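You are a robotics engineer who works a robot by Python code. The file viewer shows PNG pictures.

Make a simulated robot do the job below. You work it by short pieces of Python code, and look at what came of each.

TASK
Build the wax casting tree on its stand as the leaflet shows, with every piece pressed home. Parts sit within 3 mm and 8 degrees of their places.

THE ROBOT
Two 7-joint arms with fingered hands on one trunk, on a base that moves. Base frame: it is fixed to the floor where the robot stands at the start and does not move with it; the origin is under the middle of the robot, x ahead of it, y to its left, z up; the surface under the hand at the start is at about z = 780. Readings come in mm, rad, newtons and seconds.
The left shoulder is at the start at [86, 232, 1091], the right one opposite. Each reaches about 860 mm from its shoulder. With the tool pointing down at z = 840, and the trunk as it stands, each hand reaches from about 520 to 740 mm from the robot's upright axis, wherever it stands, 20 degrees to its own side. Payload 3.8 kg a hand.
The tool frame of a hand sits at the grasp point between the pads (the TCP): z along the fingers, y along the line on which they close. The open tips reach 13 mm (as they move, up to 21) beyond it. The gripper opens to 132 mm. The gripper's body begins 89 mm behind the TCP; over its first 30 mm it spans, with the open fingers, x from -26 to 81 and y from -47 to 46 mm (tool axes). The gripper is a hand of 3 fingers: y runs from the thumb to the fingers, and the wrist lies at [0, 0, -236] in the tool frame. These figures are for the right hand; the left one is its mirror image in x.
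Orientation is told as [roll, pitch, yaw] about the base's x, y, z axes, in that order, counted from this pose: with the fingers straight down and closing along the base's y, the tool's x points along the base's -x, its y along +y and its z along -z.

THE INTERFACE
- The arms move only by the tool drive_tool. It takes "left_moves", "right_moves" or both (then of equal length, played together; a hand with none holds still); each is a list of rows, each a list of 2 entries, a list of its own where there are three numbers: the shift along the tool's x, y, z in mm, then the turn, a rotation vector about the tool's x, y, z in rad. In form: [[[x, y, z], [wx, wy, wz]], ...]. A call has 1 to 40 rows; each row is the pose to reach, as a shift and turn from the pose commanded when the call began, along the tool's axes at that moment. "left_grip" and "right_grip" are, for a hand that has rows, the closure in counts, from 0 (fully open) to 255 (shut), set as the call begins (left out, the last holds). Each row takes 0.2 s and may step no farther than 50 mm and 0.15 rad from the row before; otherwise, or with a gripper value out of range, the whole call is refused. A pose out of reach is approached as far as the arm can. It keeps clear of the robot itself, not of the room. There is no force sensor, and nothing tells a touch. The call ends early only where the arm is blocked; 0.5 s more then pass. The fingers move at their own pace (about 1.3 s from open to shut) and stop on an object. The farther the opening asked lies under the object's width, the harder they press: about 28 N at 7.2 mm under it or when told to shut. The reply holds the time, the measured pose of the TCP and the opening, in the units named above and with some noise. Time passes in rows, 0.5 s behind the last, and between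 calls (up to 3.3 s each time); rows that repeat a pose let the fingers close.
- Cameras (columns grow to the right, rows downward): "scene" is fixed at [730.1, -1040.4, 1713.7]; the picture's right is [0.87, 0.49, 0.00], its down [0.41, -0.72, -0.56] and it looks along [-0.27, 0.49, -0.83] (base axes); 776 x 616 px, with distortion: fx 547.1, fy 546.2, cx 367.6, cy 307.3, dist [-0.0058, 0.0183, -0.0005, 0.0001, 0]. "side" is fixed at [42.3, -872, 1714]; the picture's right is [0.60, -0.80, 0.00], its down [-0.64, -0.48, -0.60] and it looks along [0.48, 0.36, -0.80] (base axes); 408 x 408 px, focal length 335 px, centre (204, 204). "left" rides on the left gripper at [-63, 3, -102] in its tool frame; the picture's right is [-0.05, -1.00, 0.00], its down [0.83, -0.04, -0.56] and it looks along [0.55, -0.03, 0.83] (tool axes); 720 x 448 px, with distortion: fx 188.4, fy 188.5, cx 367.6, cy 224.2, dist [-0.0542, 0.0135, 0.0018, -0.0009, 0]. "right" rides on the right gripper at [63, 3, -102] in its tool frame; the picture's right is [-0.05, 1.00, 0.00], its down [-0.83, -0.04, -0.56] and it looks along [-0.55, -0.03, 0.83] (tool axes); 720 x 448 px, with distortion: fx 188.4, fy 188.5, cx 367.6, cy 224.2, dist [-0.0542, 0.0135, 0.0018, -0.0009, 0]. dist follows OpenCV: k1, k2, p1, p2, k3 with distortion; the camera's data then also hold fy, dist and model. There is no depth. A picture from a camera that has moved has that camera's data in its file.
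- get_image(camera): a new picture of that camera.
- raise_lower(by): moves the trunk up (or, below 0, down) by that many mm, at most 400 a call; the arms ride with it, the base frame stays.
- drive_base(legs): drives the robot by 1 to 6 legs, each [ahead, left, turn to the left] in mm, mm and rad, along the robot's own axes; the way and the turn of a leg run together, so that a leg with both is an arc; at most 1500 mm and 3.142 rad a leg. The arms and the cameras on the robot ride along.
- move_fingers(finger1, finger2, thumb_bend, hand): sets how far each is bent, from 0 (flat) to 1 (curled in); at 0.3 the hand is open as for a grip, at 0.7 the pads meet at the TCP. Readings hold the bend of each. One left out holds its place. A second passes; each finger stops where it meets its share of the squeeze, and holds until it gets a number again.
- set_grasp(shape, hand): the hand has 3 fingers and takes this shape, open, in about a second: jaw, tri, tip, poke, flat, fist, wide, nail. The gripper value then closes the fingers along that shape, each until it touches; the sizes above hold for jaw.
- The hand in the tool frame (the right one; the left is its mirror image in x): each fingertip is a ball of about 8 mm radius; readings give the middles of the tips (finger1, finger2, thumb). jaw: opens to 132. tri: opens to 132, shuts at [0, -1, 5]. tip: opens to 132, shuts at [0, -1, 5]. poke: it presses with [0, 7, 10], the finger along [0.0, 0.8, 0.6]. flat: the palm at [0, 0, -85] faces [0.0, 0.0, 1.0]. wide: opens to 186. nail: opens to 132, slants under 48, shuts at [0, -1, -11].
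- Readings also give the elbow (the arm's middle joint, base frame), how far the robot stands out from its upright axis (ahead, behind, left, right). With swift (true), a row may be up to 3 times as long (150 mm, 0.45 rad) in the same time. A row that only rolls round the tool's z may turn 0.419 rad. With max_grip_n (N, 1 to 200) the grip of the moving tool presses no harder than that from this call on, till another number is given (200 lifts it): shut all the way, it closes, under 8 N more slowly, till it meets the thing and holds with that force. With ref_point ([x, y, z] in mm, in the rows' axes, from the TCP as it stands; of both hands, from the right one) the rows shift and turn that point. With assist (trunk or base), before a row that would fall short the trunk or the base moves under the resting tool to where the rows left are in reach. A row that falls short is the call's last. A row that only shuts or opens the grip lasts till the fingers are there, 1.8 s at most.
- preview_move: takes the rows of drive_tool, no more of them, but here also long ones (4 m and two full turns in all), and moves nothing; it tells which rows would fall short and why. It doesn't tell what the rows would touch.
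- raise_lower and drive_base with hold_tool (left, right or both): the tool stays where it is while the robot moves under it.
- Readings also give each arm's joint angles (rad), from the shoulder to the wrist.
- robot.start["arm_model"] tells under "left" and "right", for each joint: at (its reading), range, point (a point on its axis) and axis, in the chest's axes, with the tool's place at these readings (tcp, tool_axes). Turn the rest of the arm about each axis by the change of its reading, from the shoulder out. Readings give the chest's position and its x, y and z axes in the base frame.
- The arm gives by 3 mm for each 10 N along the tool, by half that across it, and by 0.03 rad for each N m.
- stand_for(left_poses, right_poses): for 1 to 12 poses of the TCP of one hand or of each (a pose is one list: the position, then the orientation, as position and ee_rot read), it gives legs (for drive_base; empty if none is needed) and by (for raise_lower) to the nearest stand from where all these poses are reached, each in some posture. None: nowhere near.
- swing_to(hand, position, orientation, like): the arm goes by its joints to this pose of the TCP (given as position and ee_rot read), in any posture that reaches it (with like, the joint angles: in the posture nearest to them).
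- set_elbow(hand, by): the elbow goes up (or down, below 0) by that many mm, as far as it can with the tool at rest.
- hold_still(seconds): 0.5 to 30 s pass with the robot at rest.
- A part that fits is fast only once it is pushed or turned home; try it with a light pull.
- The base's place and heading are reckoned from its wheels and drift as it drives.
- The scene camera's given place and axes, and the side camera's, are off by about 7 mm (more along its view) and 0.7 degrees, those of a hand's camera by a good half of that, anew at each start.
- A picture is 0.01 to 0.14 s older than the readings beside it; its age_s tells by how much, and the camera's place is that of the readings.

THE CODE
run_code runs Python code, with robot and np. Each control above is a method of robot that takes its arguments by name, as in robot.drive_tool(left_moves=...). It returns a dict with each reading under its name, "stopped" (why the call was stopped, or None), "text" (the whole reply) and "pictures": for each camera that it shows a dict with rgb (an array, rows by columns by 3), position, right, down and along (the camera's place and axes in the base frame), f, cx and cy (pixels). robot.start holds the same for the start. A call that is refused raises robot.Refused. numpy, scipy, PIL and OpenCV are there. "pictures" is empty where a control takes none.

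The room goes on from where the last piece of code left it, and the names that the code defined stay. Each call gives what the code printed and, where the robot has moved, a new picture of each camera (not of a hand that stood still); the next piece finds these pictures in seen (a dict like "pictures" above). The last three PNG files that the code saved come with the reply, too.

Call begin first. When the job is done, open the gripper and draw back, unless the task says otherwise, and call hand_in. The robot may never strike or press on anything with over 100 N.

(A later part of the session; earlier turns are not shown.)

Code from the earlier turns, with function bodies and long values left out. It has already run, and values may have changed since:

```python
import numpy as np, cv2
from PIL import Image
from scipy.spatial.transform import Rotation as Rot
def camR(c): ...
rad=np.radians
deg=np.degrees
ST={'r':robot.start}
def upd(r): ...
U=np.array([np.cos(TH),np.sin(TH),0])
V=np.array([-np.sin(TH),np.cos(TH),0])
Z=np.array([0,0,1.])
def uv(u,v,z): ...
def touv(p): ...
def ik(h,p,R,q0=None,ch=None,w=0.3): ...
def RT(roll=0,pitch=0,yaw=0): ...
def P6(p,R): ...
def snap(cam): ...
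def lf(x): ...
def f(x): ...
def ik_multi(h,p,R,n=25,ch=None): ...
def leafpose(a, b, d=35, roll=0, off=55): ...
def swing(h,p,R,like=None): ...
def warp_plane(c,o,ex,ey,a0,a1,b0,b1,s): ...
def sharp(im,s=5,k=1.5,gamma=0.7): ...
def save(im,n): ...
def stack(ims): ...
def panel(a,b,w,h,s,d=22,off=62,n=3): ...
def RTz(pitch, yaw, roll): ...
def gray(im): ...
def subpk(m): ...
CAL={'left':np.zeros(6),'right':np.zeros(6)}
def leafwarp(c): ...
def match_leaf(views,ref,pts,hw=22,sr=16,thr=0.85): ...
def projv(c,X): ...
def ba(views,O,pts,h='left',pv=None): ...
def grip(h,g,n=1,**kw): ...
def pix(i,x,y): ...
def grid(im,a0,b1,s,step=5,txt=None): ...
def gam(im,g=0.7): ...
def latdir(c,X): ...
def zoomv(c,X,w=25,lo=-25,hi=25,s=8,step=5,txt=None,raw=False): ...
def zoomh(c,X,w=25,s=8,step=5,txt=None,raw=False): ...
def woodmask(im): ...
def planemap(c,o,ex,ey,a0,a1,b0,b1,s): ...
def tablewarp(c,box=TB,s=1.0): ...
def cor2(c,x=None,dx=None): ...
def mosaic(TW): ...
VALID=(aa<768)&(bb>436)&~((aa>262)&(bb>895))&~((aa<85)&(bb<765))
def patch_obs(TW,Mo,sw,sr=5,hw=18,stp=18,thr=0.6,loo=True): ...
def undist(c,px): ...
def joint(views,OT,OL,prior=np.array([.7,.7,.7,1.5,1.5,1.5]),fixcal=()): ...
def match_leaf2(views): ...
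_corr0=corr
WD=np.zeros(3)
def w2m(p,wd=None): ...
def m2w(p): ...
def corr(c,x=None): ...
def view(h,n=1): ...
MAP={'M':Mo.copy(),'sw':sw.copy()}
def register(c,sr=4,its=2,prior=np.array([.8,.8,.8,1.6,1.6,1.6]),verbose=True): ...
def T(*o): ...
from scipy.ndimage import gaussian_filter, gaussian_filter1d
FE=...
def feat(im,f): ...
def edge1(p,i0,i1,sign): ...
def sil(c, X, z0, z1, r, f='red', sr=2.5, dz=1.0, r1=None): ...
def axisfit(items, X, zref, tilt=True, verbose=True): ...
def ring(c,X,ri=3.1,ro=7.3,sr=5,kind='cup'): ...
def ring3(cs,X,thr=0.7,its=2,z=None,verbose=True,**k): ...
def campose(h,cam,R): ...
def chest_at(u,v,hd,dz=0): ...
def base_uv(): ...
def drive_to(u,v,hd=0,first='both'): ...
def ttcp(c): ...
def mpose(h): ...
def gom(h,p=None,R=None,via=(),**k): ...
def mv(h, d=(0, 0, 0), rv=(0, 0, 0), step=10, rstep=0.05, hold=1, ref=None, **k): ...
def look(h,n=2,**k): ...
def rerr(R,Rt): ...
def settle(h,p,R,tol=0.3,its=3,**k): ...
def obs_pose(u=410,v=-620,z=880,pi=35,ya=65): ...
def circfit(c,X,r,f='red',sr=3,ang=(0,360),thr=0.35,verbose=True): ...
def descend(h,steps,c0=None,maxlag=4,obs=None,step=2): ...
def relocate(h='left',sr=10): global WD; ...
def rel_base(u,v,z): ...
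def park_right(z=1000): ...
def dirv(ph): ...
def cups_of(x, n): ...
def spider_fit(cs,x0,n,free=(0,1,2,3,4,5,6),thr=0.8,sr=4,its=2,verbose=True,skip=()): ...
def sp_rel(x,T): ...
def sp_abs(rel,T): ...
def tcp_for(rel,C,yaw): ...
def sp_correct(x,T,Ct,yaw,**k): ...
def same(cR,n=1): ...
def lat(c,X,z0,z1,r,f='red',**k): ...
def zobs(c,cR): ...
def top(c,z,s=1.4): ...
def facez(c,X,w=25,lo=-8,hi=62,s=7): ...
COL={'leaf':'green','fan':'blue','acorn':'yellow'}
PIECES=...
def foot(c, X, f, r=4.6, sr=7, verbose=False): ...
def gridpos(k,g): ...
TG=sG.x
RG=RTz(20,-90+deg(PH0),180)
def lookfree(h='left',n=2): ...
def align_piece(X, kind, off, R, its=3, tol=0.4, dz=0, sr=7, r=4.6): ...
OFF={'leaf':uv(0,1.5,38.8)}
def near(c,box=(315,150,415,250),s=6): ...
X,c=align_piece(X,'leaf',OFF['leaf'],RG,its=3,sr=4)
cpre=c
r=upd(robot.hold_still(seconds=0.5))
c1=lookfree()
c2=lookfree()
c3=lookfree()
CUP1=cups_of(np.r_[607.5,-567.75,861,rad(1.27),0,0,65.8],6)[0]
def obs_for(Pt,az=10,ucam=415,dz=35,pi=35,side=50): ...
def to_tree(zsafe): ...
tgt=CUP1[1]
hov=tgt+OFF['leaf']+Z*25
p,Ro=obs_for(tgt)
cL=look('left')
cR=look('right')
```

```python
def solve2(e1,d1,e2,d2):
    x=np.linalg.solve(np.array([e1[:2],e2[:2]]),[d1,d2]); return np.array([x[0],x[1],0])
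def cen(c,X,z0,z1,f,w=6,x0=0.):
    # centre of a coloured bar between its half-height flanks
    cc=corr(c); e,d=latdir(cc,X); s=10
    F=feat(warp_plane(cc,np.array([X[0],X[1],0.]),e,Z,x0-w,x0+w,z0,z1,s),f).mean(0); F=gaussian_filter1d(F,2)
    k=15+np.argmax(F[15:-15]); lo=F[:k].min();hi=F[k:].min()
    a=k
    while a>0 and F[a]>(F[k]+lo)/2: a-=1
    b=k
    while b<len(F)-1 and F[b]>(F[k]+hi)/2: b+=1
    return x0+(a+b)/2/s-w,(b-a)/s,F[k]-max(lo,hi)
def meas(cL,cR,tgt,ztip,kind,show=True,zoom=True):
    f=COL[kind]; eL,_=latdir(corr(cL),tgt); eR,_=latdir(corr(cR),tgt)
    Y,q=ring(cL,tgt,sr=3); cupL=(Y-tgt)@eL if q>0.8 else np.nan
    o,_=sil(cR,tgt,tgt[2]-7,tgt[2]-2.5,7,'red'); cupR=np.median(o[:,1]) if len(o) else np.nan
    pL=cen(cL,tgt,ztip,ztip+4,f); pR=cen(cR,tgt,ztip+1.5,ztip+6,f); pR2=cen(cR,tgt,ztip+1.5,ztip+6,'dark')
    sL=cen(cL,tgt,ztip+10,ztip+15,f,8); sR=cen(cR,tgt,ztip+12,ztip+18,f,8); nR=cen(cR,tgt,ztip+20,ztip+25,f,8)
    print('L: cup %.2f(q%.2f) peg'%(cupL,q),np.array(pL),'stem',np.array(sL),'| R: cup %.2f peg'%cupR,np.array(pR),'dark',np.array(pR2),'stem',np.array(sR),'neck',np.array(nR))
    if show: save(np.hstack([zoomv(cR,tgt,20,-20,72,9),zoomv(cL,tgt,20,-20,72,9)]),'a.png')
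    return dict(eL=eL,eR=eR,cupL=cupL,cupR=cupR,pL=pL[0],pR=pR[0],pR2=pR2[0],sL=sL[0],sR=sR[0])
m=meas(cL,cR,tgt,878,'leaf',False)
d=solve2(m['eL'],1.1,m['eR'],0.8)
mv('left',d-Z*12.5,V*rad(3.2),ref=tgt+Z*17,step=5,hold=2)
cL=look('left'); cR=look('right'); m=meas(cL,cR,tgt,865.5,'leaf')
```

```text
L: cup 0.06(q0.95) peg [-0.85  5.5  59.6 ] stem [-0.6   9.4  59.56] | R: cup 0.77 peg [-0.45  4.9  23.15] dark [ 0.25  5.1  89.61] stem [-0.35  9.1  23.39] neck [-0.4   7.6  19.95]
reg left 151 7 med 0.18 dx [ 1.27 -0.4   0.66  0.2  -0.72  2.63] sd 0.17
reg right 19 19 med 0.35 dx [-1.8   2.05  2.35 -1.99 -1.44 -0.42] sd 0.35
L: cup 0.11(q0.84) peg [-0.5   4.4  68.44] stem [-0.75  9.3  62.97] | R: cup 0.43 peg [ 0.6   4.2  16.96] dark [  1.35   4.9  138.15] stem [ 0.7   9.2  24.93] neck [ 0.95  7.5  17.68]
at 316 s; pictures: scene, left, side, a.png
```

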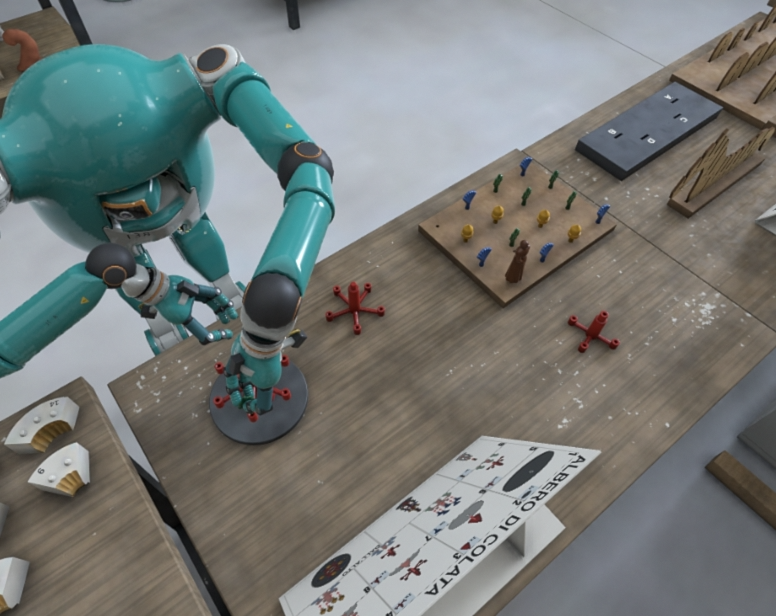

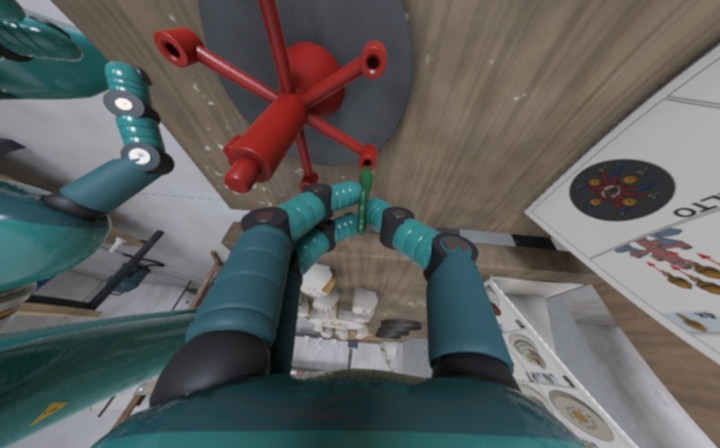

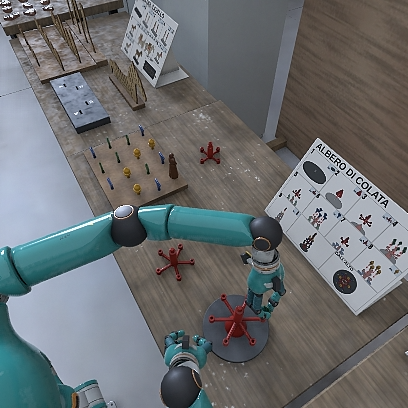

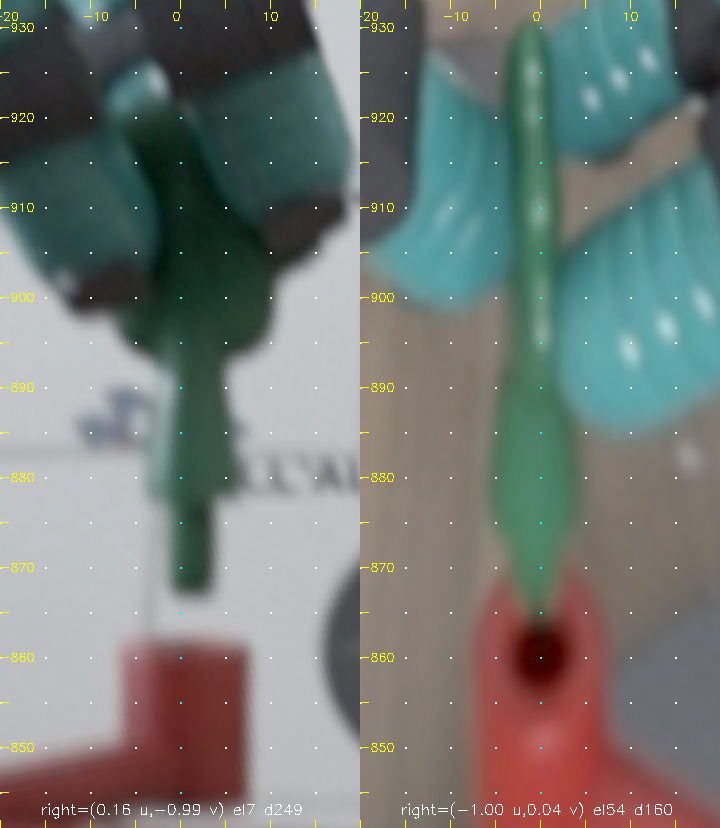

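```python
FE['Gd']=(0,-1,0)
def meas(cL,cR,tgt,ztip,kind,show=True,name='a.png'):
    f=COL[kind]; eL,_=latdir(corr(cL),tgt); eR,_=latdir(corr(cR),tgt)
    Y,q=ring(cL,tgt,sr=3); cupL=(Y-tgt)@eL if q>0.75 else np.nan
    o,_=sil(cR,tgt,tgt[2]-7,tgt[2]-2.5,7,'red'); cupR=np.median(o[:,1]) if len(o) else np.nan
    cg=cen(cR,tgt,tgt[2]-6,tgt[2]-2,'Gd',10.5)
    pL=cen(cL,tgt,ztip+1,ztip+5,f); pR=cen(cR,tgt,ztip+1.5,ztip+6,f); pR2=cen(cR,tgt,ztip+1.5,ztip+6,'Gd',5.5)
    sL=cen(cL,tgt,ztip+10,ztip+15,f,8); sR=cen(cR,tgt,ztip+12,ztip+18,f,8); nR=cen(cR,tgt,ztip+20,ztip+25,f,8)
    print('L: cup %.2f(q%.2f) peg'%(cupL,q),np.array(pL),'stem %.2f'%sL[0],'| R: cup red %.2f G'%cupR,np.array(cg),'peg col',np.array(pR),'G',np.array(pR2),'stem %.2f neck %.2f'%(sR[0],nR[0]))
    if show: save(np.hstack([zoomv(cR,tgt,20,-20,72,8),zoomv(cL,tgt,20,-20,72,8)]),name)
    return dict(eL=eL,eR=eR,cupL=cupL,cupR=cupR,cupG=cg[0],pL=pL[0],pR=pR[0],pG=pR2[0],sL=sL[0],sR=sR[0])
mv('left',solve2(m['eL'],0.6,m['eR'],-0.6)-Z*2.5,hold=2)
cL=look('left'); cR=look('right'); m=meas(cL,cR,tgt,864,'leaf')
```

```text
reg left 151 7 med 0.20 dx [ 2.01 -0.61  0.16 -0.66 -1.93  2.7 ] sd 0.18
reg right 20 18 med 0.30 dx [-1.85  1.94  2.46 -2.1  -1.56 -0.4 ] sd 0.34
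L: cup 0.09(q0.80) peg [ 0.2   5.   92.71] stem 0.05 | R: cup red 0.43 G [  0.8   13.8  142.22] peg col [-0.1   4.4  20.84] G [  0.8   5.2 126. ] stem 0.20 neck 0.40
at 316 s; pictures: scene, side, a.png
```

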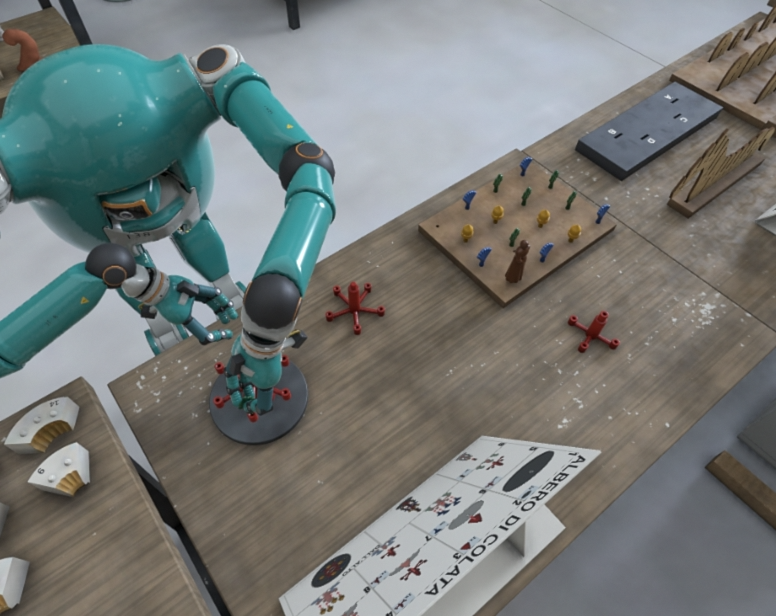

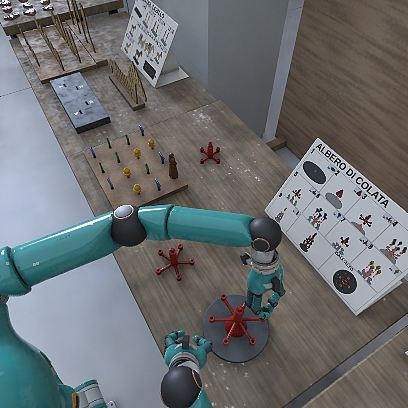

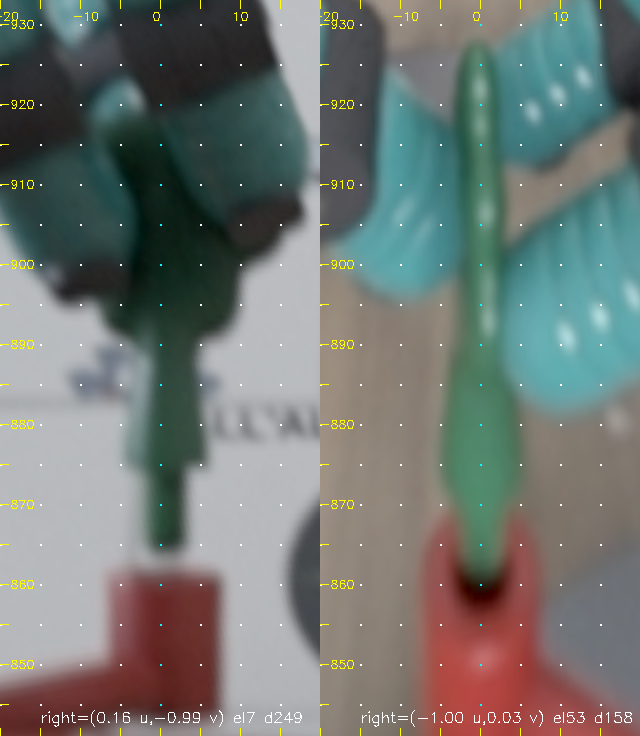

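```python
cs=descend('left',[2,2,2,3,2,2,1.5,1.5],c0=cL,maxlag=2.5,obs='right')
save(np.hstack([zoomv(zobs(c,cR),tgt,16,-20,55,7) for c in cs[1::2]+cs[-1:]]+[zoomv(cs[-1],tgt,16,-20,55,7)]),'a.png')
```

```text
cmd 2.0 moved [ 0.12  0.16 -2.1 ] z 909.4 lag -0.1 rot [0.   0.01 0.02] open 1.2 tips z [5.  5.5 4.8]
cmd 4.0 moved [ 0.18  0.06 -3.56] z 907.9 lag 0.4 rot [0.03 0.01 0.01] open 1.2 tips z [5.  5.5 4.8]
cmd 6.0 moved [ 0.61  0.69 -5.57] z 905.9 lag 0.4 rot [-0.01  0.03 -0.  ] open 1.2 tips z [5.  5.5 4.8]
cmd 9.0 moved [ 0.62  0.68 -9.08] z 902.4 lag -0.1 rot [-0.    0.03  0.  ] open 1.2 tips z [5.  5.5 4.8]
cmd 11.0 moved [  0.58   0.63 -10.55] z 900.9 lag 0.5 rot [-0.01  0.02 -0.01] open 1.2 tips z [5.  5.5 4.8]
cmd 13.0 moved [  0.5    0.63 -12.7 ] z 898.8 lag 0.3 rot [ 0.02  0.04 -0.  ] open 1.2 tips z [5.  5.5 4.8]
cmd 14.5 moved [  0.07   0.3  -13.2 ] z 898.3 lag 1.3 rot [-0.06 -0.03 -0.05] open 1.3 tips z [5.  5.5 4.8]
cmd 16.0 moved [  0.04   0.17 -13.49] z 898.0 lag 2.5 rot [-0.09 -0.1  -0.03] open 1.4 tips z [5.  5.5 4.8]
at 321 s; pictures: scene, left, side, a.png
```

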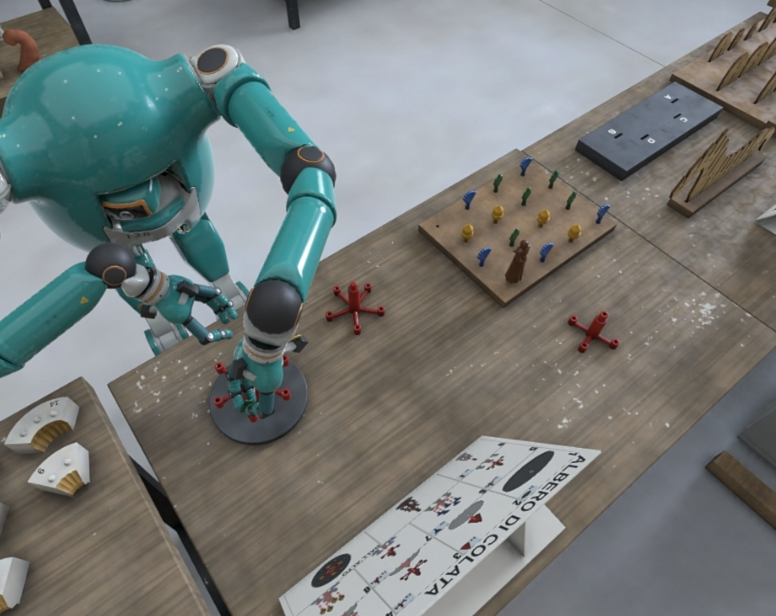

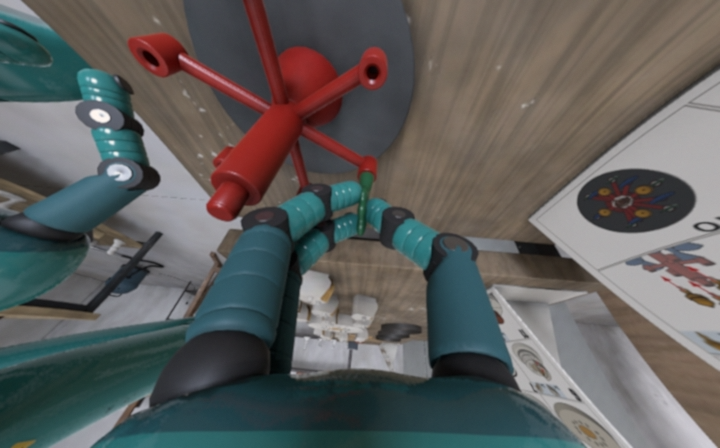

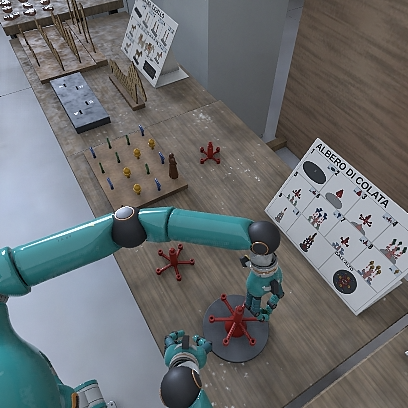

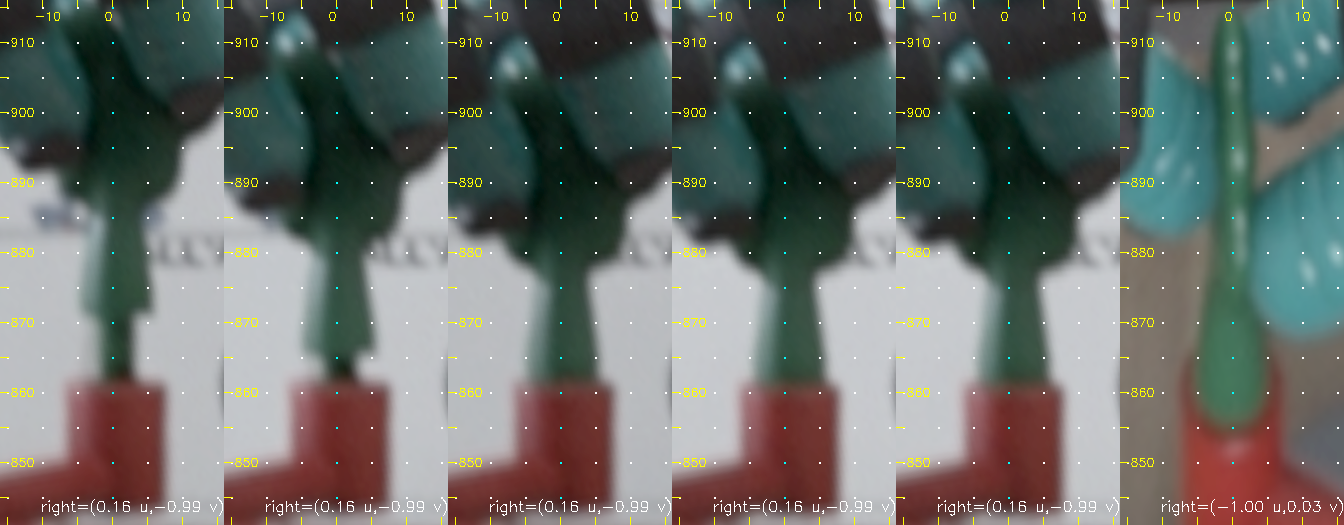

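```python
cs2=descend('left',[1.0],c0=cs[-1],maxlag=6,obs='right')
cs3=descend('left',[-2,-1.7,-1,-1],c0=cs2[-1],maxlag=99,obs='right')
save(np.hstack([zoomv(zobs(c,cR),tgt,16,-20,55,7) for c in cs2+cs3]),'a.png')
```

```text
cmd 1.0 moved [ 0.14  0.17 -0.19] z 897.8 lag 0.8 rot [-0.08 -0.02 -0.03] open 1.5 tips z [5.  5.5 4.8]
cmd -2.0 moved [-0.01 -0.05  0.19] z 898.0 lag -1.8 rot [0.07 0.06 0.03] open 1.5 tips z [5.  5.5 4.8]
cmd -3.7 moved [0.04 0.2  0.57] z 898.3 lag -3.1 rot [0.15 0.15 0.01] open 1.5 tips z [5.  5.5 4.8]
cmd -4.7 moved [-0.11  0.1   0.62] z 898.4 lag -4.1 rot [0.18 0.14 0.06] open 1.6 tips z [5.  5.5 4.8]
cmd -5.7 moved [-0.04  0.26  0.84] z 898.6 lag -4.9 rot [0.19 0.19 0.05] open 1.6 tips z [5.  5.5 4.8]
at 323 s; pictures: scene, side, a.png
```

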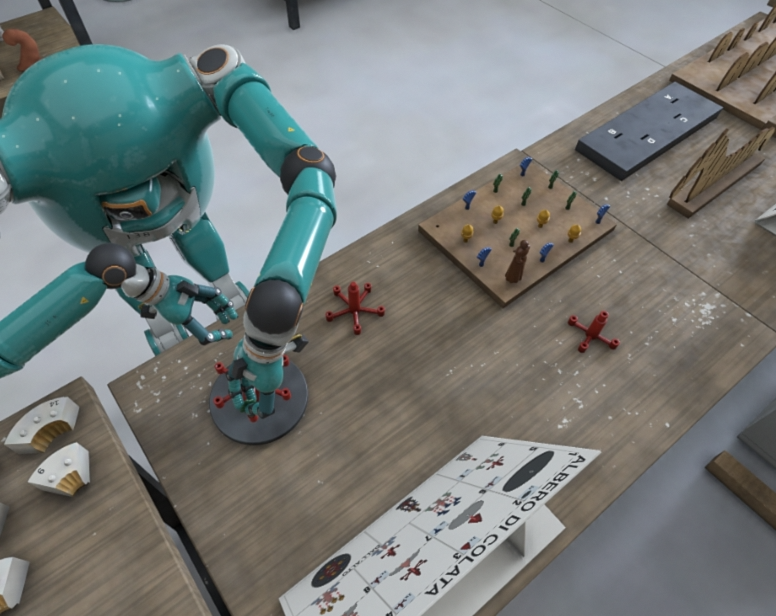

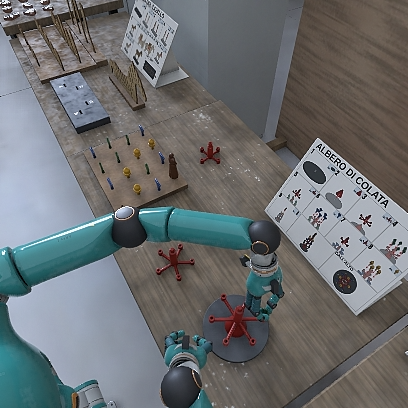

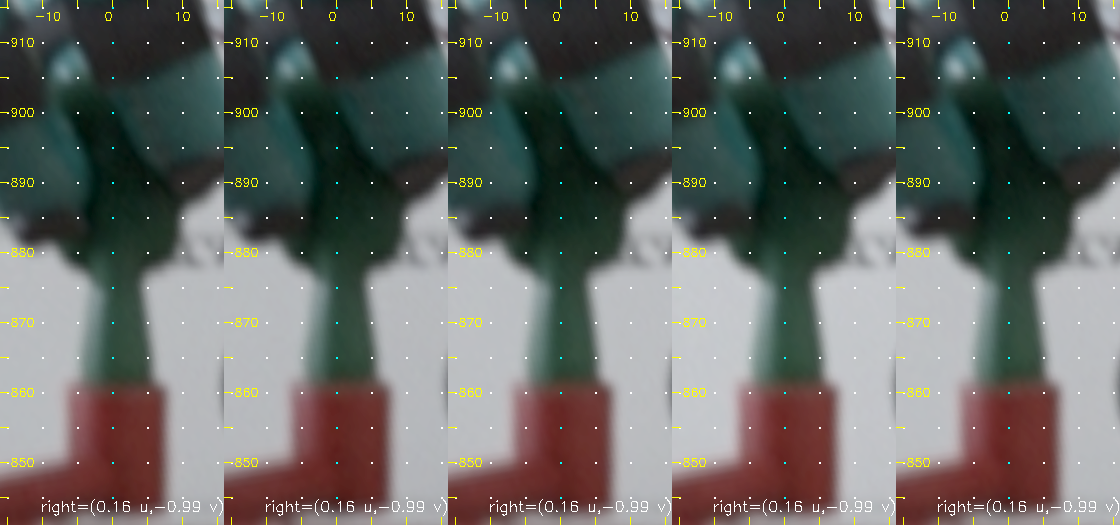

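```python
_feat0=feat
def feat(im,f):
    if isinstance(f,str) and f in('green2','blue2','yellow2'):
        r,g,b=[im[...,i].astype(np.float32) for i in range(3)]
        return {'green2':np.minimum(g-r,g-b),'blue2':np.minimum(b-r,b-g),'yellow2':np.minimum(r-b,g-b)}[f]
    return _feat0(im,f)
THR={'leaf':6,'fan':12,'acorn':42}
def find_foot(c,X,kind):
    cc=corr(c); e,d=latdir(cc,X); s=3;w=32
    M=(gaussian_filter(feat(warp_plane(cc,np.array(X,float),e,d,-w,w,-w,w+30,s),COL[kind]+'2'),1.5)>THR[kind]).astype(np.uint8)
    n,lab,st,ce=cv2.connectedComponentsWithStats(M); best=None
    for i in range(1,n):
        if st[i,4]<250: continue
        ys,xs=np.nonzero(lab==i); k=ys>=ys.max()-6; Y=X+e*(xs[k].mean()/s-w)+d*(w+30-ys.max()/s+4.6)
        if best is None or np.linalg.norm(Y-X)<np.linalg.norm(best-X): best=Y
    return best
def release(g=212,up=70,down=1.8):
    mv('left',-Z*down); grip('left',g); mv('left',Z*up,step=12)
def to_tray(key,zsafe):
    X=gridpos(key,TG); t=touv(X)
    p,R=mpose('left'); gom('left',p*[1,1,0]+Z*zsafe,step=25)
    p,R=mpose('right'); gom('right',p+uv(-20,-10,50)); park_right()
    gom('left',rel_base(540,70,zsafe),RG)
    bu=float(np.clip(t[0]-560,40,110)); drive_to(40,t[1]-70)
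    if bu>55: drive_to(bu,t[1]-70)
    return X
def approach(key,X,g=212):
    kind=PIECES[key][0]; off=OFF[kind]; grip('left',g)
    gom('left',X+off+Z*75,RG,step=25,hold=1); gom('left',X+off+Z*48,RG,step=20,hold=2)
    c=lookfree(); Y=find_foot(c,X,kind); print('expected',touv(X),'found',None if Y is None else touv(Y))
    assert Y is not None and np.linalg.norm(Y-X)<22
    X,c=align_piece(Y,kind,off,RG,dz=42,its=3,tol=0.8); assert X is not None
    mv('left',X+off-c['T'][0],step=12,hold=2)
    X,c=align_piece(X,kind,off,RG,its=4,sr=4); assert X is not None
    return X,c
def prof(c,X,kind,zs):
    return np.array([cen(c,X,z0,z1,COL[kind]+'2',9)[0] for z0,z1 in zs])
def grab(key,X,cpre,force=15):
    r=grip('left',255,max_grip_n=force); r=upd(robot.hold_still(seconds=0.5)); print('closed',r['left_opening'],r['left_fingertips'])
    c1=lookfree(); mv('left',Z*8,step=2,hold=0); mv('left',Z*22,step=5); c3=lookfree(); print('lifted',touv(c3['T'][0]-c1['T'][0]),ST['r']['left_opening'])
    save(np.hstack([near(k,(325,145,405,245),4) for k in (cpre,c1,c3)]),'b.png'); return c3
release()
c=look('left'); save(np.hstack([zoomv(look('right'),tgt,20,-20,60,6),zoomv(c,tgt,20,-20,60,6)]),'a.png')
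X=to_tray('A3',995); X,cpre=approach('A3',X); c3=grab('A3',X,cpre)
```

```text
reg left 187 16 med 0.30 dx [ 0.11 -0.75  0.42  0.56 -1.88  2.69] sd 0.19
reg right 17 38 med 0.29 dx [-1.76  2.24  2.3  -1.45 -1.44 -0.76] sd 0.36
  short by [ 0.1  2.9 -2.2] 0.0 
  short by [-1.11 -3.69 -1.3 ] 0.24909823355243266 
base [40.28 70.22 -0.12]
expected [478.17 139.82 802.4 ] found [479.13 136.23 802.4 ]
 foot [479.12 136.47 802.4 ] q 0.98 err [-0.04 -3.55 -5.27] [ 0.14 -0.01  0.03]
 foot [479.69 137.26 802.4 ] q 0.98 err [ 0.43  0.11 -0.02] [ 0.09 -0.07  0.08]
 foot [479.11 136.38 802.4 ] q 0.99 err [ 0.22 -0.   -0.84] [ 0.05 -0.01  0.1 ]
closed 2.0 [[-11.6, 9.1, 4.8], [12.1, 8.0, 4.7], [-0.4, -9.2, 4.2]]
lifted [ 0.85  0.01 28.93] 2.1
at 346 s; pictures: scene, right, left, side, a.png, b.png
```

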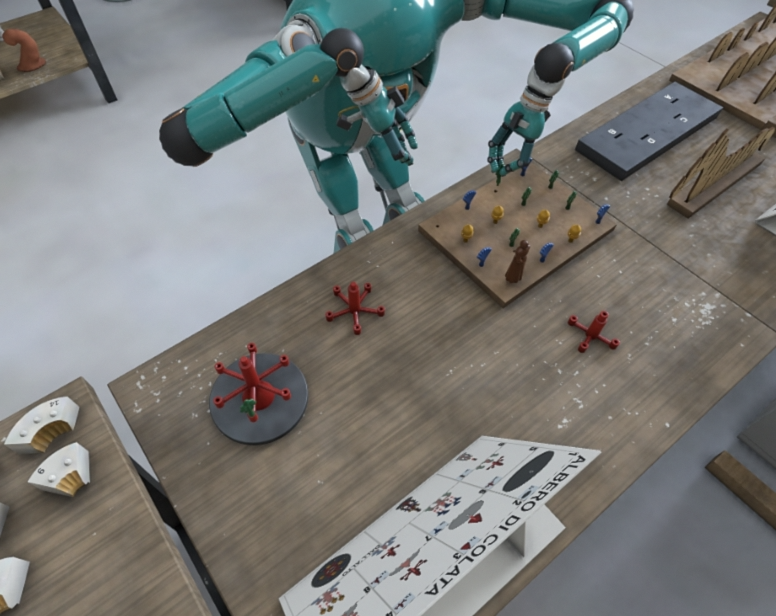

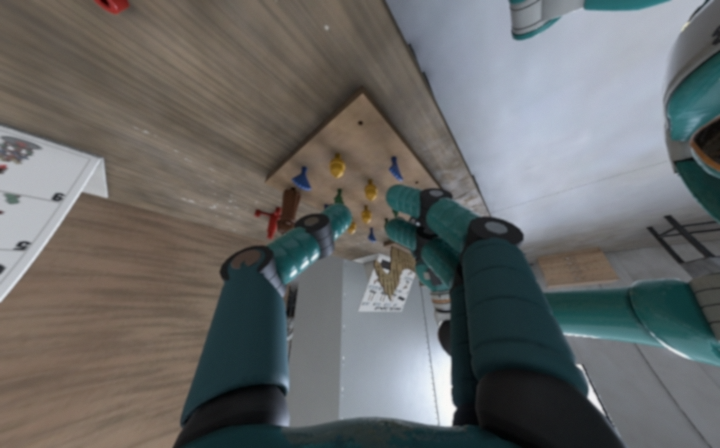

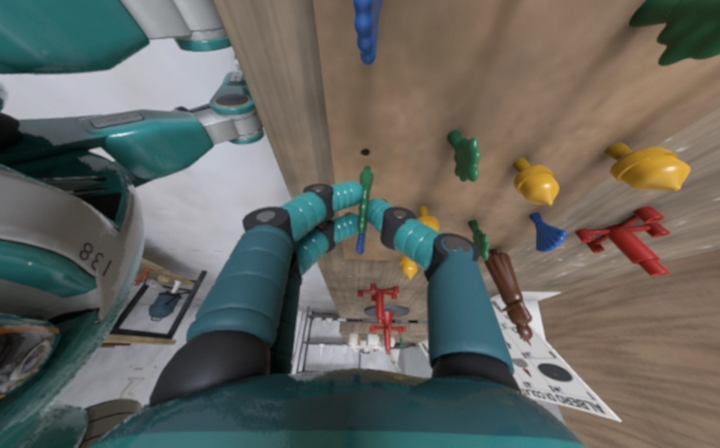

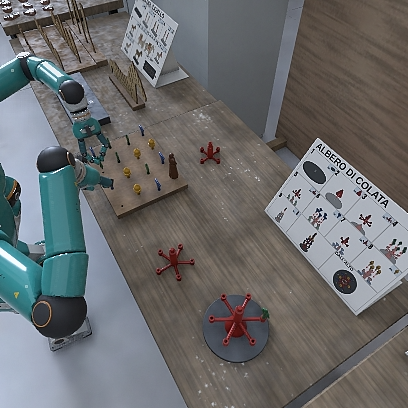

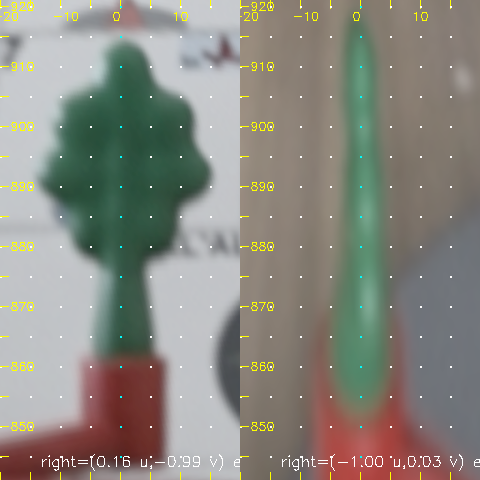

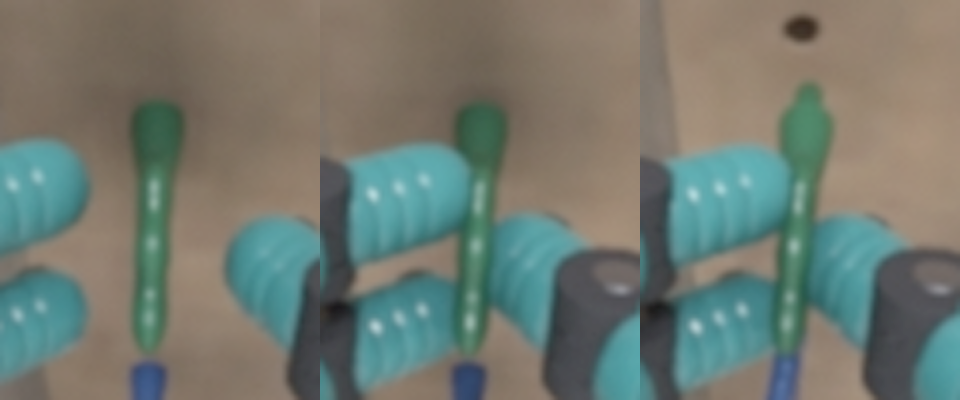

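```python
PEG=10.5
def tipz(c,tgt,z0,kind,x0):
    cc=corr(c); e,d=latdir(cc,tgt); s=10
    im=warp_plane(cc,tgt*[1,1,0],e,Z,x0-1.2,x0+1.2,z0-6,z0+6,s); F=gaussian_filter1d(feat(im,'Gd').mean(1),3); k,g=edge1(F,10,110,-1)
    return z0+6-k/s
def offsets(m):
    dL=(m['cupL'] if np.isfinite(m['cupL']) else 0.08)-m['pL']
    cu=m['cupG'] if (12.8<m['cupW']<15.2 and abs(m['cupG']-m['cupR']-0.35)<0.5) or not np.isfinite(m['cupR']) else m['cupR']+0.35
    pg=m['pG'] if 4.2<m['pW']<6.0 and abs(m['pG']-m['pR'])<1.5 else m['pR']+0.7
    return dL,cu-pg
def meas(cL,cR,tgt,ztip,kind,show=True,name='a.png'):
    f=COL[kind]; eL,_=latdir(corr(cL),tgt); eR,_=latdir(corr(cR),tgt)
    Y,q=ring(cL,tgt,sr=3); cupL=(Y-tgt)@eL if q>0.75 else np.nan
    o,_=sil(cR,tgt,tgt[2]-7,tgt[2]-2.5,7,'red'); cupR=np.median(o[:,1]) if len(o) else np.nan
    cg=cen(cR,tgt,tgt[2]-6,tgt[2]-2,'Gd',10.5,x0=cupR if np.isfinite(cupR) else 0)
    sL=cen(cL,tgt,ztip+8,ztip+12,f+'2',11); sR=cen(cR,tgt,ztip+12,ztip+18,f,11)
    pL=cen(cL,tgt,ztip+1,ztip+4,f+'2',6,x0=sL[0]); pR=cen(cR,tgt,ztip+2,ztip+6.5,f,6,x0=sR[0]); pR2=cen(cR,tgt,ztip+2,ztip+6.5,'Gd',5.2,x0=sR[0]+0.5)
    zt=tipz(cR,tgt,ztip,kind,pR2[0])
    m=dict(eL=eL,eR=eR,cupL=cupL,cupR=cupR,cupG=cg[0],cupW=cg[1],pL=pL[0],pR=pR[0],pG=pR2[0],pW=pR2[1],sL=sL[0],sR=sR[0],zt=zt)
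    m['dL'],m['dR']=offsets(m)
    print('L: cup %.2f(q%.2f) peg %.2f w%.1f stem %.2f | R: cup %.2f G %.2f w%.1f peg %.2f G %.2f w%.1f stem %.2f tip %.1f (%.1f) => %.2f %.2f'%(cupL,q,pL[0],pL[1],sL[0],cupR,cg[0],cg[1],pR[0],pR2[0],pR2[1],sR[0],zt,ztip,m['dL'],m['dR']))
    if show: save(np.hstack([zoomv(cR,tgt,20,-20,72,7),zoomv(cL,tgt,20,-20,72,7)]),name)
    return m
TOPZ={'leaf':(44,50),'fan':(40,46),'acorn':(28,34)}
def lean_u(c,Xf,kind):
    # lean of the piece across the holder's line of sight; Xf: its foot
    a=cen(c,Xf,Xf[2]-2,Xf[2]+3,COL[kind]+'2',11)[0]; z0,z1=TOPZ[kind]; b=cen(c,Xf,Xf[2]+z0,Xf[2]+z1,COL[kind]+'2',11 if kind!='acorn' else 18)[0]
    return (b-a)/((z0+z1)/2)
def hover(tgt,kind,lean0,zsafe,az=10,obsdz=35,ucam=415,drive=True):
    global cL,cR,m
    if drive: to_tree(zsafe)
    hov=tgt+OFF[kind]+Z*26
    gom('left',hov*[1,1,0]+Z*zsafe,RG,step=25,hold=1); relocate(sr=14)
    p,Ro=obs_for(tgt,az,ucam,obsdz); gom('right',p,Ro,via=[(p+Z*60,Ro)],hold=2)
    gom('left',hov,RG,step=15,hold=2)
    cL=look('left',verbose=False); cR=look('right',verbose=False)
    zt=cL['T'][0][2]-OFF[kind][2]-PEG; m=meas(cL,cR,tgt,zt,kind,False)
    ln=lean_u(cL,tgt*[1,1,0]+Z*(zt+PEG),kind)-lean0; print('lean %.1f deg'%deg(ln)); assert abs(deg(ln))<9
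    d=solve2(m['eL'],m['dL'],m['eR'],m['dR']); assert np.linalg.norm(d)<8
    mv('left',d+Z*(tgt[2]+7-zt),np.cross(Z,-m['eL'])*ln,ref=tgt*[1,1,0]+Z*zt-d,step=5,hold=2)
    fine(tgt,kind,lean0)
def fine(tgt,kind,lean0,gap=3.2,its=5):
    global cL,cR,m
    for i in range(its):
        cL=look('left',verbose=False); cR=look('right',verbose=False); zt=cL['T'][0][2]-OFF[kind][2]-PEG; m=meas(cL,cR,tgt,zt,kind)
        if np.isfinite(m['zt']) and abs(m['zt']-zt)<3: zt=m['zt']
        m['gap']=zt-tgt[2]; d=solve2(m['eL'],m['dL'],m['eR'],m['dR']); assert np.linalg.norm(d)<4
        if (np.linalg.norm(d)<0.35 and m['gap']<gap+1.2) or i==its-1: break
        mv('left',d*(0.8 if i else 1)+Z*(gap-m['gap'])*(1 if m['gap']>gap+0.7 or m['gap']<2 else 0),step=3,hold=2)
    print('gap %.1f lean %.1f'%(m['gap'],deg(lean_u(cL,tgt*[1,1,0]+Z*(zt+PEG),kind)-lean0)))
lean0=lean_u(cpre,X,'leaf'); print(deg(lean0))
tgt=CUP1[2]; hover(tgt,'leaf',lean0,995,az=4)
```

```text
0.06095295692881185
base [  34.85 -526.88    0.22]
relocate: shift [  3.3  -11.26  -0.9 ] rot mrad [  2.18  -3.2  -16.71] sd 0.20
 WD [ -9.66 -15.58 -14.66]
L: cup 0.01(q0.95) peg -3.25 w5.0 stem -2.85 | R: cup 0.07 G 0.52 w13.9 peg 0.70 G 1.90 w4.9 stem 1.25 tip 876.9 (875.7) => 3.26 -1.38
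lean 2.8 deg
L: cup -0.03(q0.92) peg -0.50 w5.2 stem -0.50 | R: cup 0.14 G 0.54 w13.8 peg -1.10 G 0.15 w5.0 stem -0.75 tip 869.7 (868.8) => 0.47 0.39
L: cup 0.02(q0.80) peg 0.90 w5.2 stem 0.90 | R: cup 0.00 G 0.50 w13.8 peg -0.95 G 0.25 w5.1 stem -0.80 tip 864.3 (863.4) => -0.88 0.25
L: cup -0.05(q0.80) peg -0.35 w5.6 stem -0.55 | R: cup 0.15 G 0.60 w13.9 peg -0.95 G 0.25 w5.0 stem -1.15 tip 864.5 (863.4) => 0.30 0.35
L: cup 0.00(q0.81) peg 0.15 w5.2 stem 0.15 | R: cup 0.08 G 0.53 w13.9 peg -0.30 G 1.05 w5.0 stem -0.15 tip 864.5 (863.5) => -0.15 -0.52
L: cup -0.09(q0.77) peg -0.35 w5.7 stem -0.50 | R: cup 0.27 G 0.77 w13.8 peg -0.80 G 0.50 w5.0 stem -0.60 tip 863.7 (862.3) => 0.26 0.27
gap 2.7 lean -0.4
at 364 s; pictures: scene, right, left, side, a.png
```

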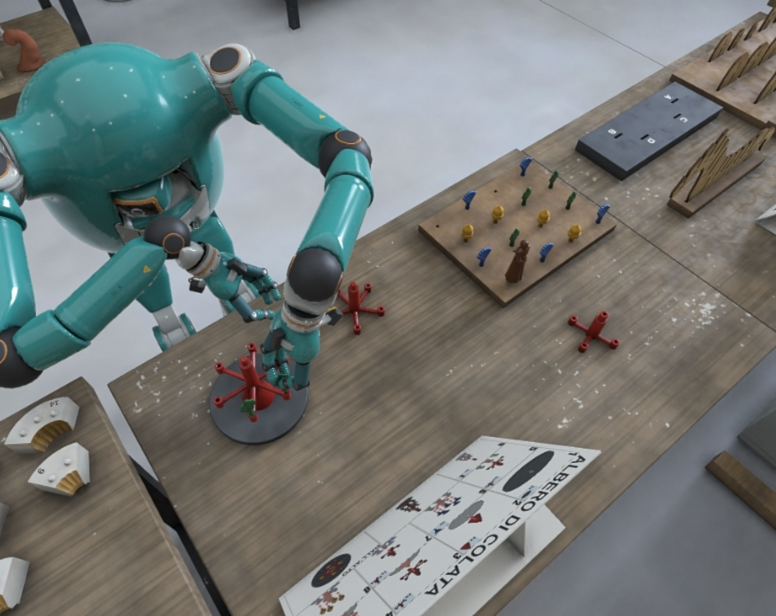

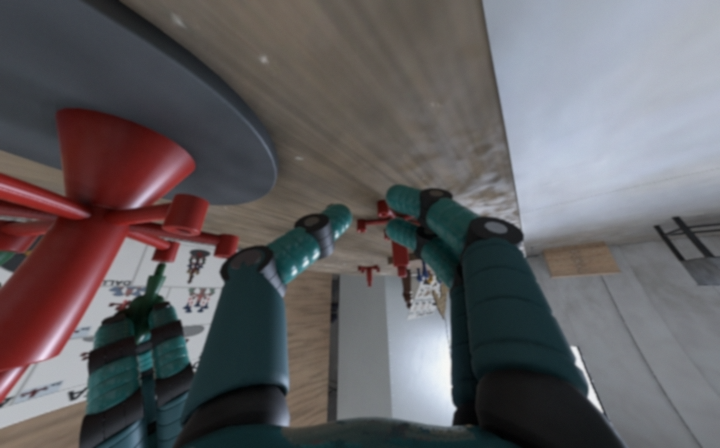

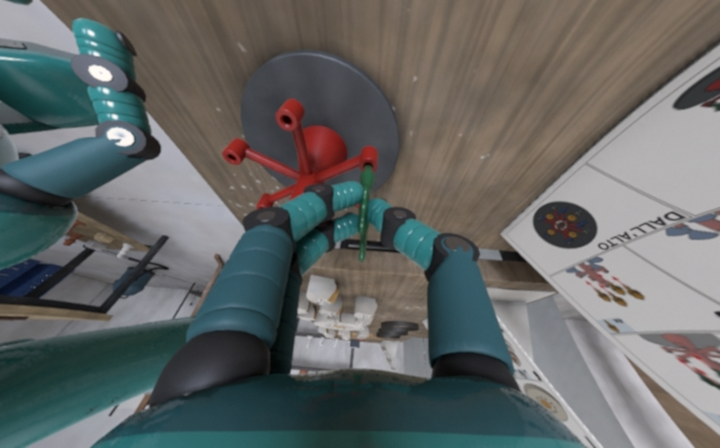

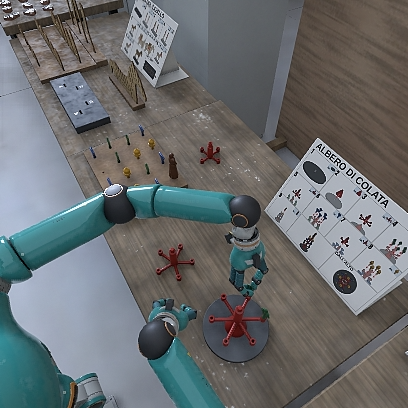

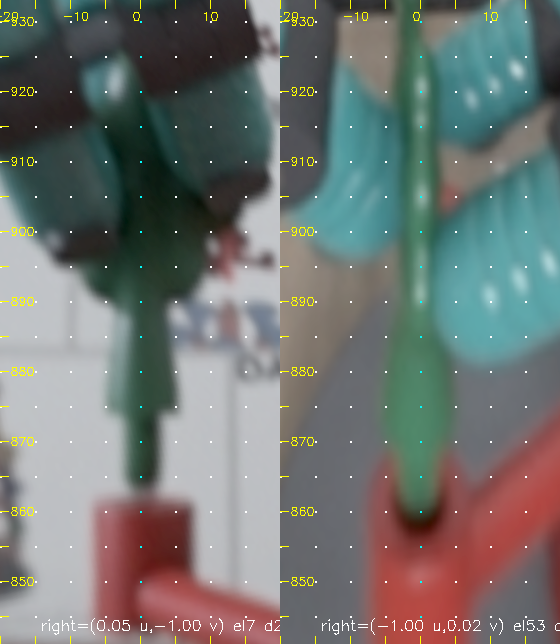

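```python
def insert(tgt,gap,depth=PEG,press=3.3,pull=2.0,w=16,hi=55):
    global cL,INS
    p0=cL['T'][0]; cum=0; log=[]; INS=[]
    def stp(d):
        nonlocal cum
        mv('left',-Z*d,step=2,hold=1); cum+=d; c=look('left',n=1,verbose=False); dp=touv(c['T'][0]-p0); c['obs']=view('right'); INS.append(c)
        log.append('%.1f:%.1f(%.1f,%.1f)'%(cum,cum+dp[2],dp[0],dp[1])); return -dp[2]-gap,cum+dp[2]
    ok=True
    for d in (gap+1.2,2,3,depth-6.7):
        inn,lag=stp(d)
        if lag>1.6 and inn<depth-1.6: ok=False; break
    if ok:
        for i in range(6):
            if lag>=press-0.4: break
            inn,lag=stp(min(1.8,press-lag+0.3))
        ip=len(INS)-1; inn_p=inn; print('pressed: in %.1f lag %.1f'%(inn,lag))
        if inn<depth-1.6: ok=False
    if ok:
        inn,lag=stp(-lag-0.4); inn,lag=stp(-pull); print('pulled: in %.1f lag %.1f'%(inn,lag)); ok=lag<-0.9 and inn_p-inn<1.5
        save(np.hstack([zoomv(zobs(c,cR),tgt,w,-15,hi,5,txt=' ') for c in (INS[1],INS[ip],INS[-1])]),'c.png')
        mv('left',Z*lag)
    else: save(np.hstack([zoomv(zobs(INS[-1],cR),tgt,w,-15,hi,7),zoomv(INS[-1],tgt,w,-15,hi,7)]),'c.png')
    print('cmd:lag(du,dv)',' '.join(log),'OK' if ok else 'NOT OK'); return ok
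def relocate(h='left',sr=7):
    global WD
    c=view(h,2); G,M,res=tablewarp(corr(c)); G=(G*(M&VALID&(res>0.45))).astype(np.float32); Mm=(MAP['M']*VALID).astype(np.float32); k=30
    cc=cv2.matchTemplate(cv2.copyMakeBorder(np.clip(Mm,-.15,.3),k,k,k,k,cv2.BORDER_CONSTANT,value=0),np.clip(G,-.15,.3),cv2.TM_CCORR); pk=subpk(cc)
    sh=-V*(pk[0]-k)-U*(pk[1]-k) if pk else np.zeros(3); c['dx'][:3]=camR(corr(c)).T@sh
    register(c,sr=sr,its=4,prior=np.array([12,12,12,15,15,15.]),verbose=False)
    a=corr(c); b=corr(c,CAL[h]); d=a['position']-b['position']; w=Rot.from_matrix(camR(a)@camR(b).T).as_rotvec(); sd=np.linalg.norm(c.get('sd',np.ones(3)*9)[:3])
    print('relocate: coarse',touv(sh)[:2],'shift',touv(d),'mrad',touv(w)*1000,'sd %.2f'%sd)
    assert sd<0.8 and abs(d[2])<3.5 and np.abs(w[:2]).max()<0.008
    raw=_corr0(c,CAL[h])['position']; WD=WD.copy(); WD[2]+=0.9*w[2]; e=a['position']-w2m(raw); WD[:2]+=e[:2]
    c['T']=ttcp(c); return c
def let_go(tgt,g=212,up=70):
    grip('left',g); mv('left',Z*up,step=12); c=look('left',verbose=False)
    im=np.hstack([zoomv(look('right',verbose=False),tgt,22,-15,55,5,txt=' '),zoomv(c,tgt,16,-15,55,5,txt=' ')])
    save(np.hstack([np.array(Image.open('c.png')),im]),'c.png')
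if insert(tgt,m['gap']):
    let_go(tgt); relocate()
    X=to_tray('C2',995); X,cpre=approach('C2',X); lean0=lean_u(cpre,X,'leaf'); c3=grab('C2',X,cpre)
```

```text
pressed: in 9.9 lag 3.5
pulled: in 6.0 lag 1.5
cmd:lag(du,dv) 3.9:0.2(0.1,0.1) 5.9:1.1(0.0,0.0) 8.9:1.1(-0.1,-0.1) 12.7:1.2(-0.1,-0.2) 14.5:1.9(-0.1,-0.3) 16.1:3.5(-0.1,-0.3) 12.2:0.1(-0.2,-0.4) 10.2:1.5(0.3,0.1) NOT OK
at 369 s; pictures: scene, left, side, c.png
```

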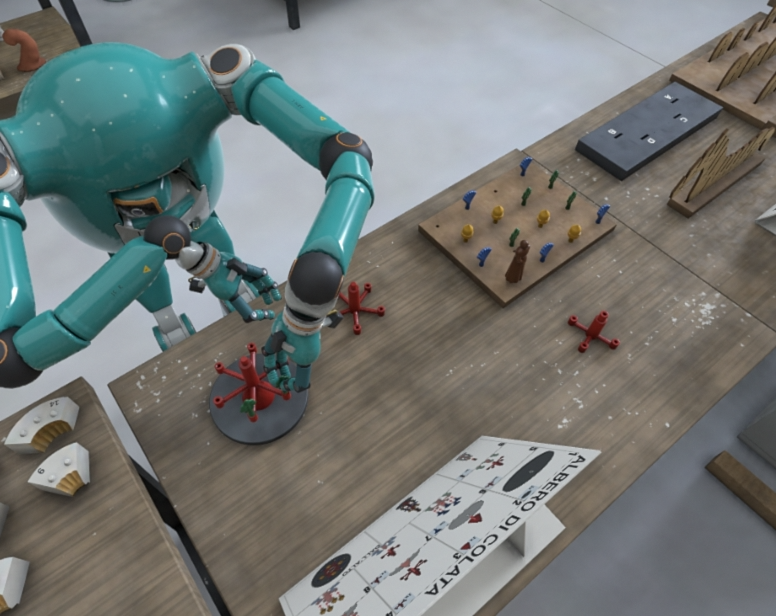

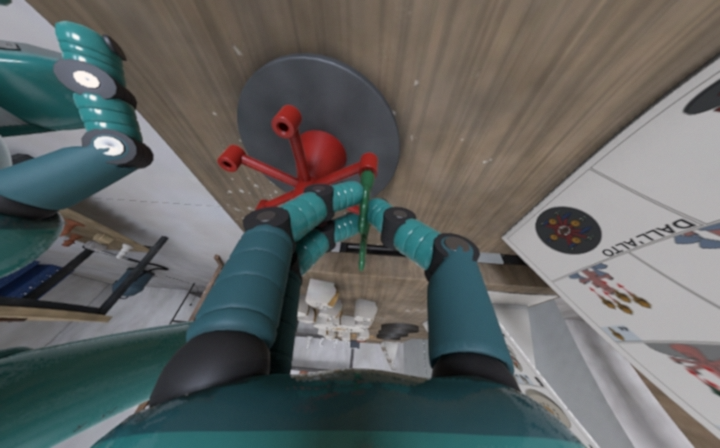

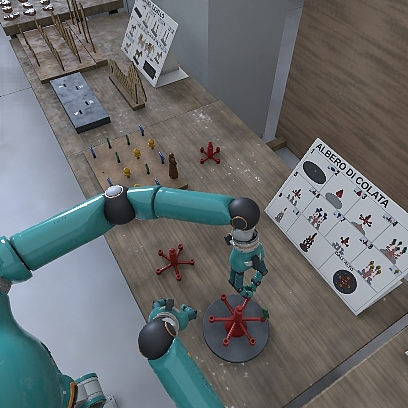

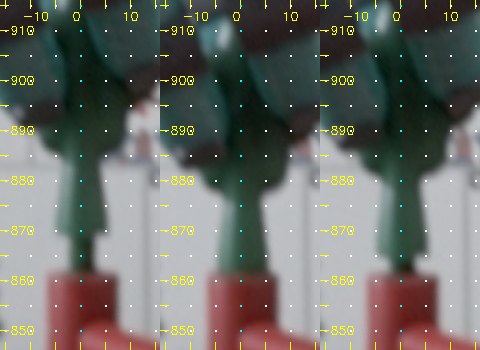

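```python
def insert(tgt,gap,depth=PEG,press=4.3,pull=2.0,w=16,hi=55):
    global cL,INS
    p0=cL['T'][0]; cum=0; log=[]; INS=[]
    def stp(d):
        nonlocal cum
        mv('left',-Z*d,step=2,hold=1); cum+=d; c=look('left',n=1,verbose=False); dp=touv(c['T'][0]-p0); c['obs']=view('right'); INS.append(c)
        log.append('%.1f:%.1f(%.1f,%.1f)'%(cum,cum+dp[2],dp[0],dp[1])); return -dp[2]-gap,cum+dp[2]
    ok=True; inn=-gap; free=0
    for goal in (1.2,3.2,6,depth-1.8):
        if goal<inn+0.5: continue
        inn,lag=stp(goal-inn)
        if lag>2.0: ok=False; break
        free=lag
    if ok:
        inn,lag=stp(depth-inn+2)
        for i in range(5):
            if lag-free>=press-0.4: break
            inn,lag=stp(min(2.2,press+free-lag+0.3))
        ip=len(INS)-1; inn_p=inn; print('pressed: in %.1f lag %.1f free %.1f'%(inn,lag,free))
        if inn<depth-1.6: ok=False
    if ok:
        inn,lag=stp(-(lag-free)-0.5); inn,lag=stp(-pull); print('pulled: in %.1f lag %.1f'%(inn,lag-free)); ok=lag-free<-0.9 and inn_p-inn<1.6
        save(np.hstack([zoomv(zobs(c,cR),tgt,w,-15,hi,5,txt=' ') for c in (INS[0],INS[ip],INS[-1])]),'c.png')
        if ok: mv('left',Z*(lag-free))
    else: save(np.hstack([zoomv(zobs(INS[-1],cR),tgt,w,-15,hi,7),zoomv(INS[-1],tgt,w,-15,hi,7)]),'c.png')
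    print('cmd:lag(du,dv)',' '.join(log),'OK' if ok else 'NOT OK'); return ok
z_in0=cL['T'][0][2]-m['gap']
cL=look('left',verbose=False); gap=cL['T'][0][2]-z_in0; print(gap)
if insert(tgt,gap):
    let_go(tgt); relocate()
    X=to_tray('C2',995); X,cpre=approach('C2',X); lean0=lean_u(cpre,X,'leaf'); c3=grab('C2',X,cpre)
```

```text
-5.911341213971809
pressed: in 10.2 lag 4.7 free 0.4
pulled: in 6.9 lag 0.8
cmd:lag(du,dv) 2.8:0.4(0.7,-0.1) 7.0:3.0(0.3,-0.7) 8.9:4.7(0.4,-0.8) 4.1:0.7(0.1,-0.9) 2.1:1.2(0.3,-0.7) NOT OK
at 374 s; pictures: scene, side, c.png
```

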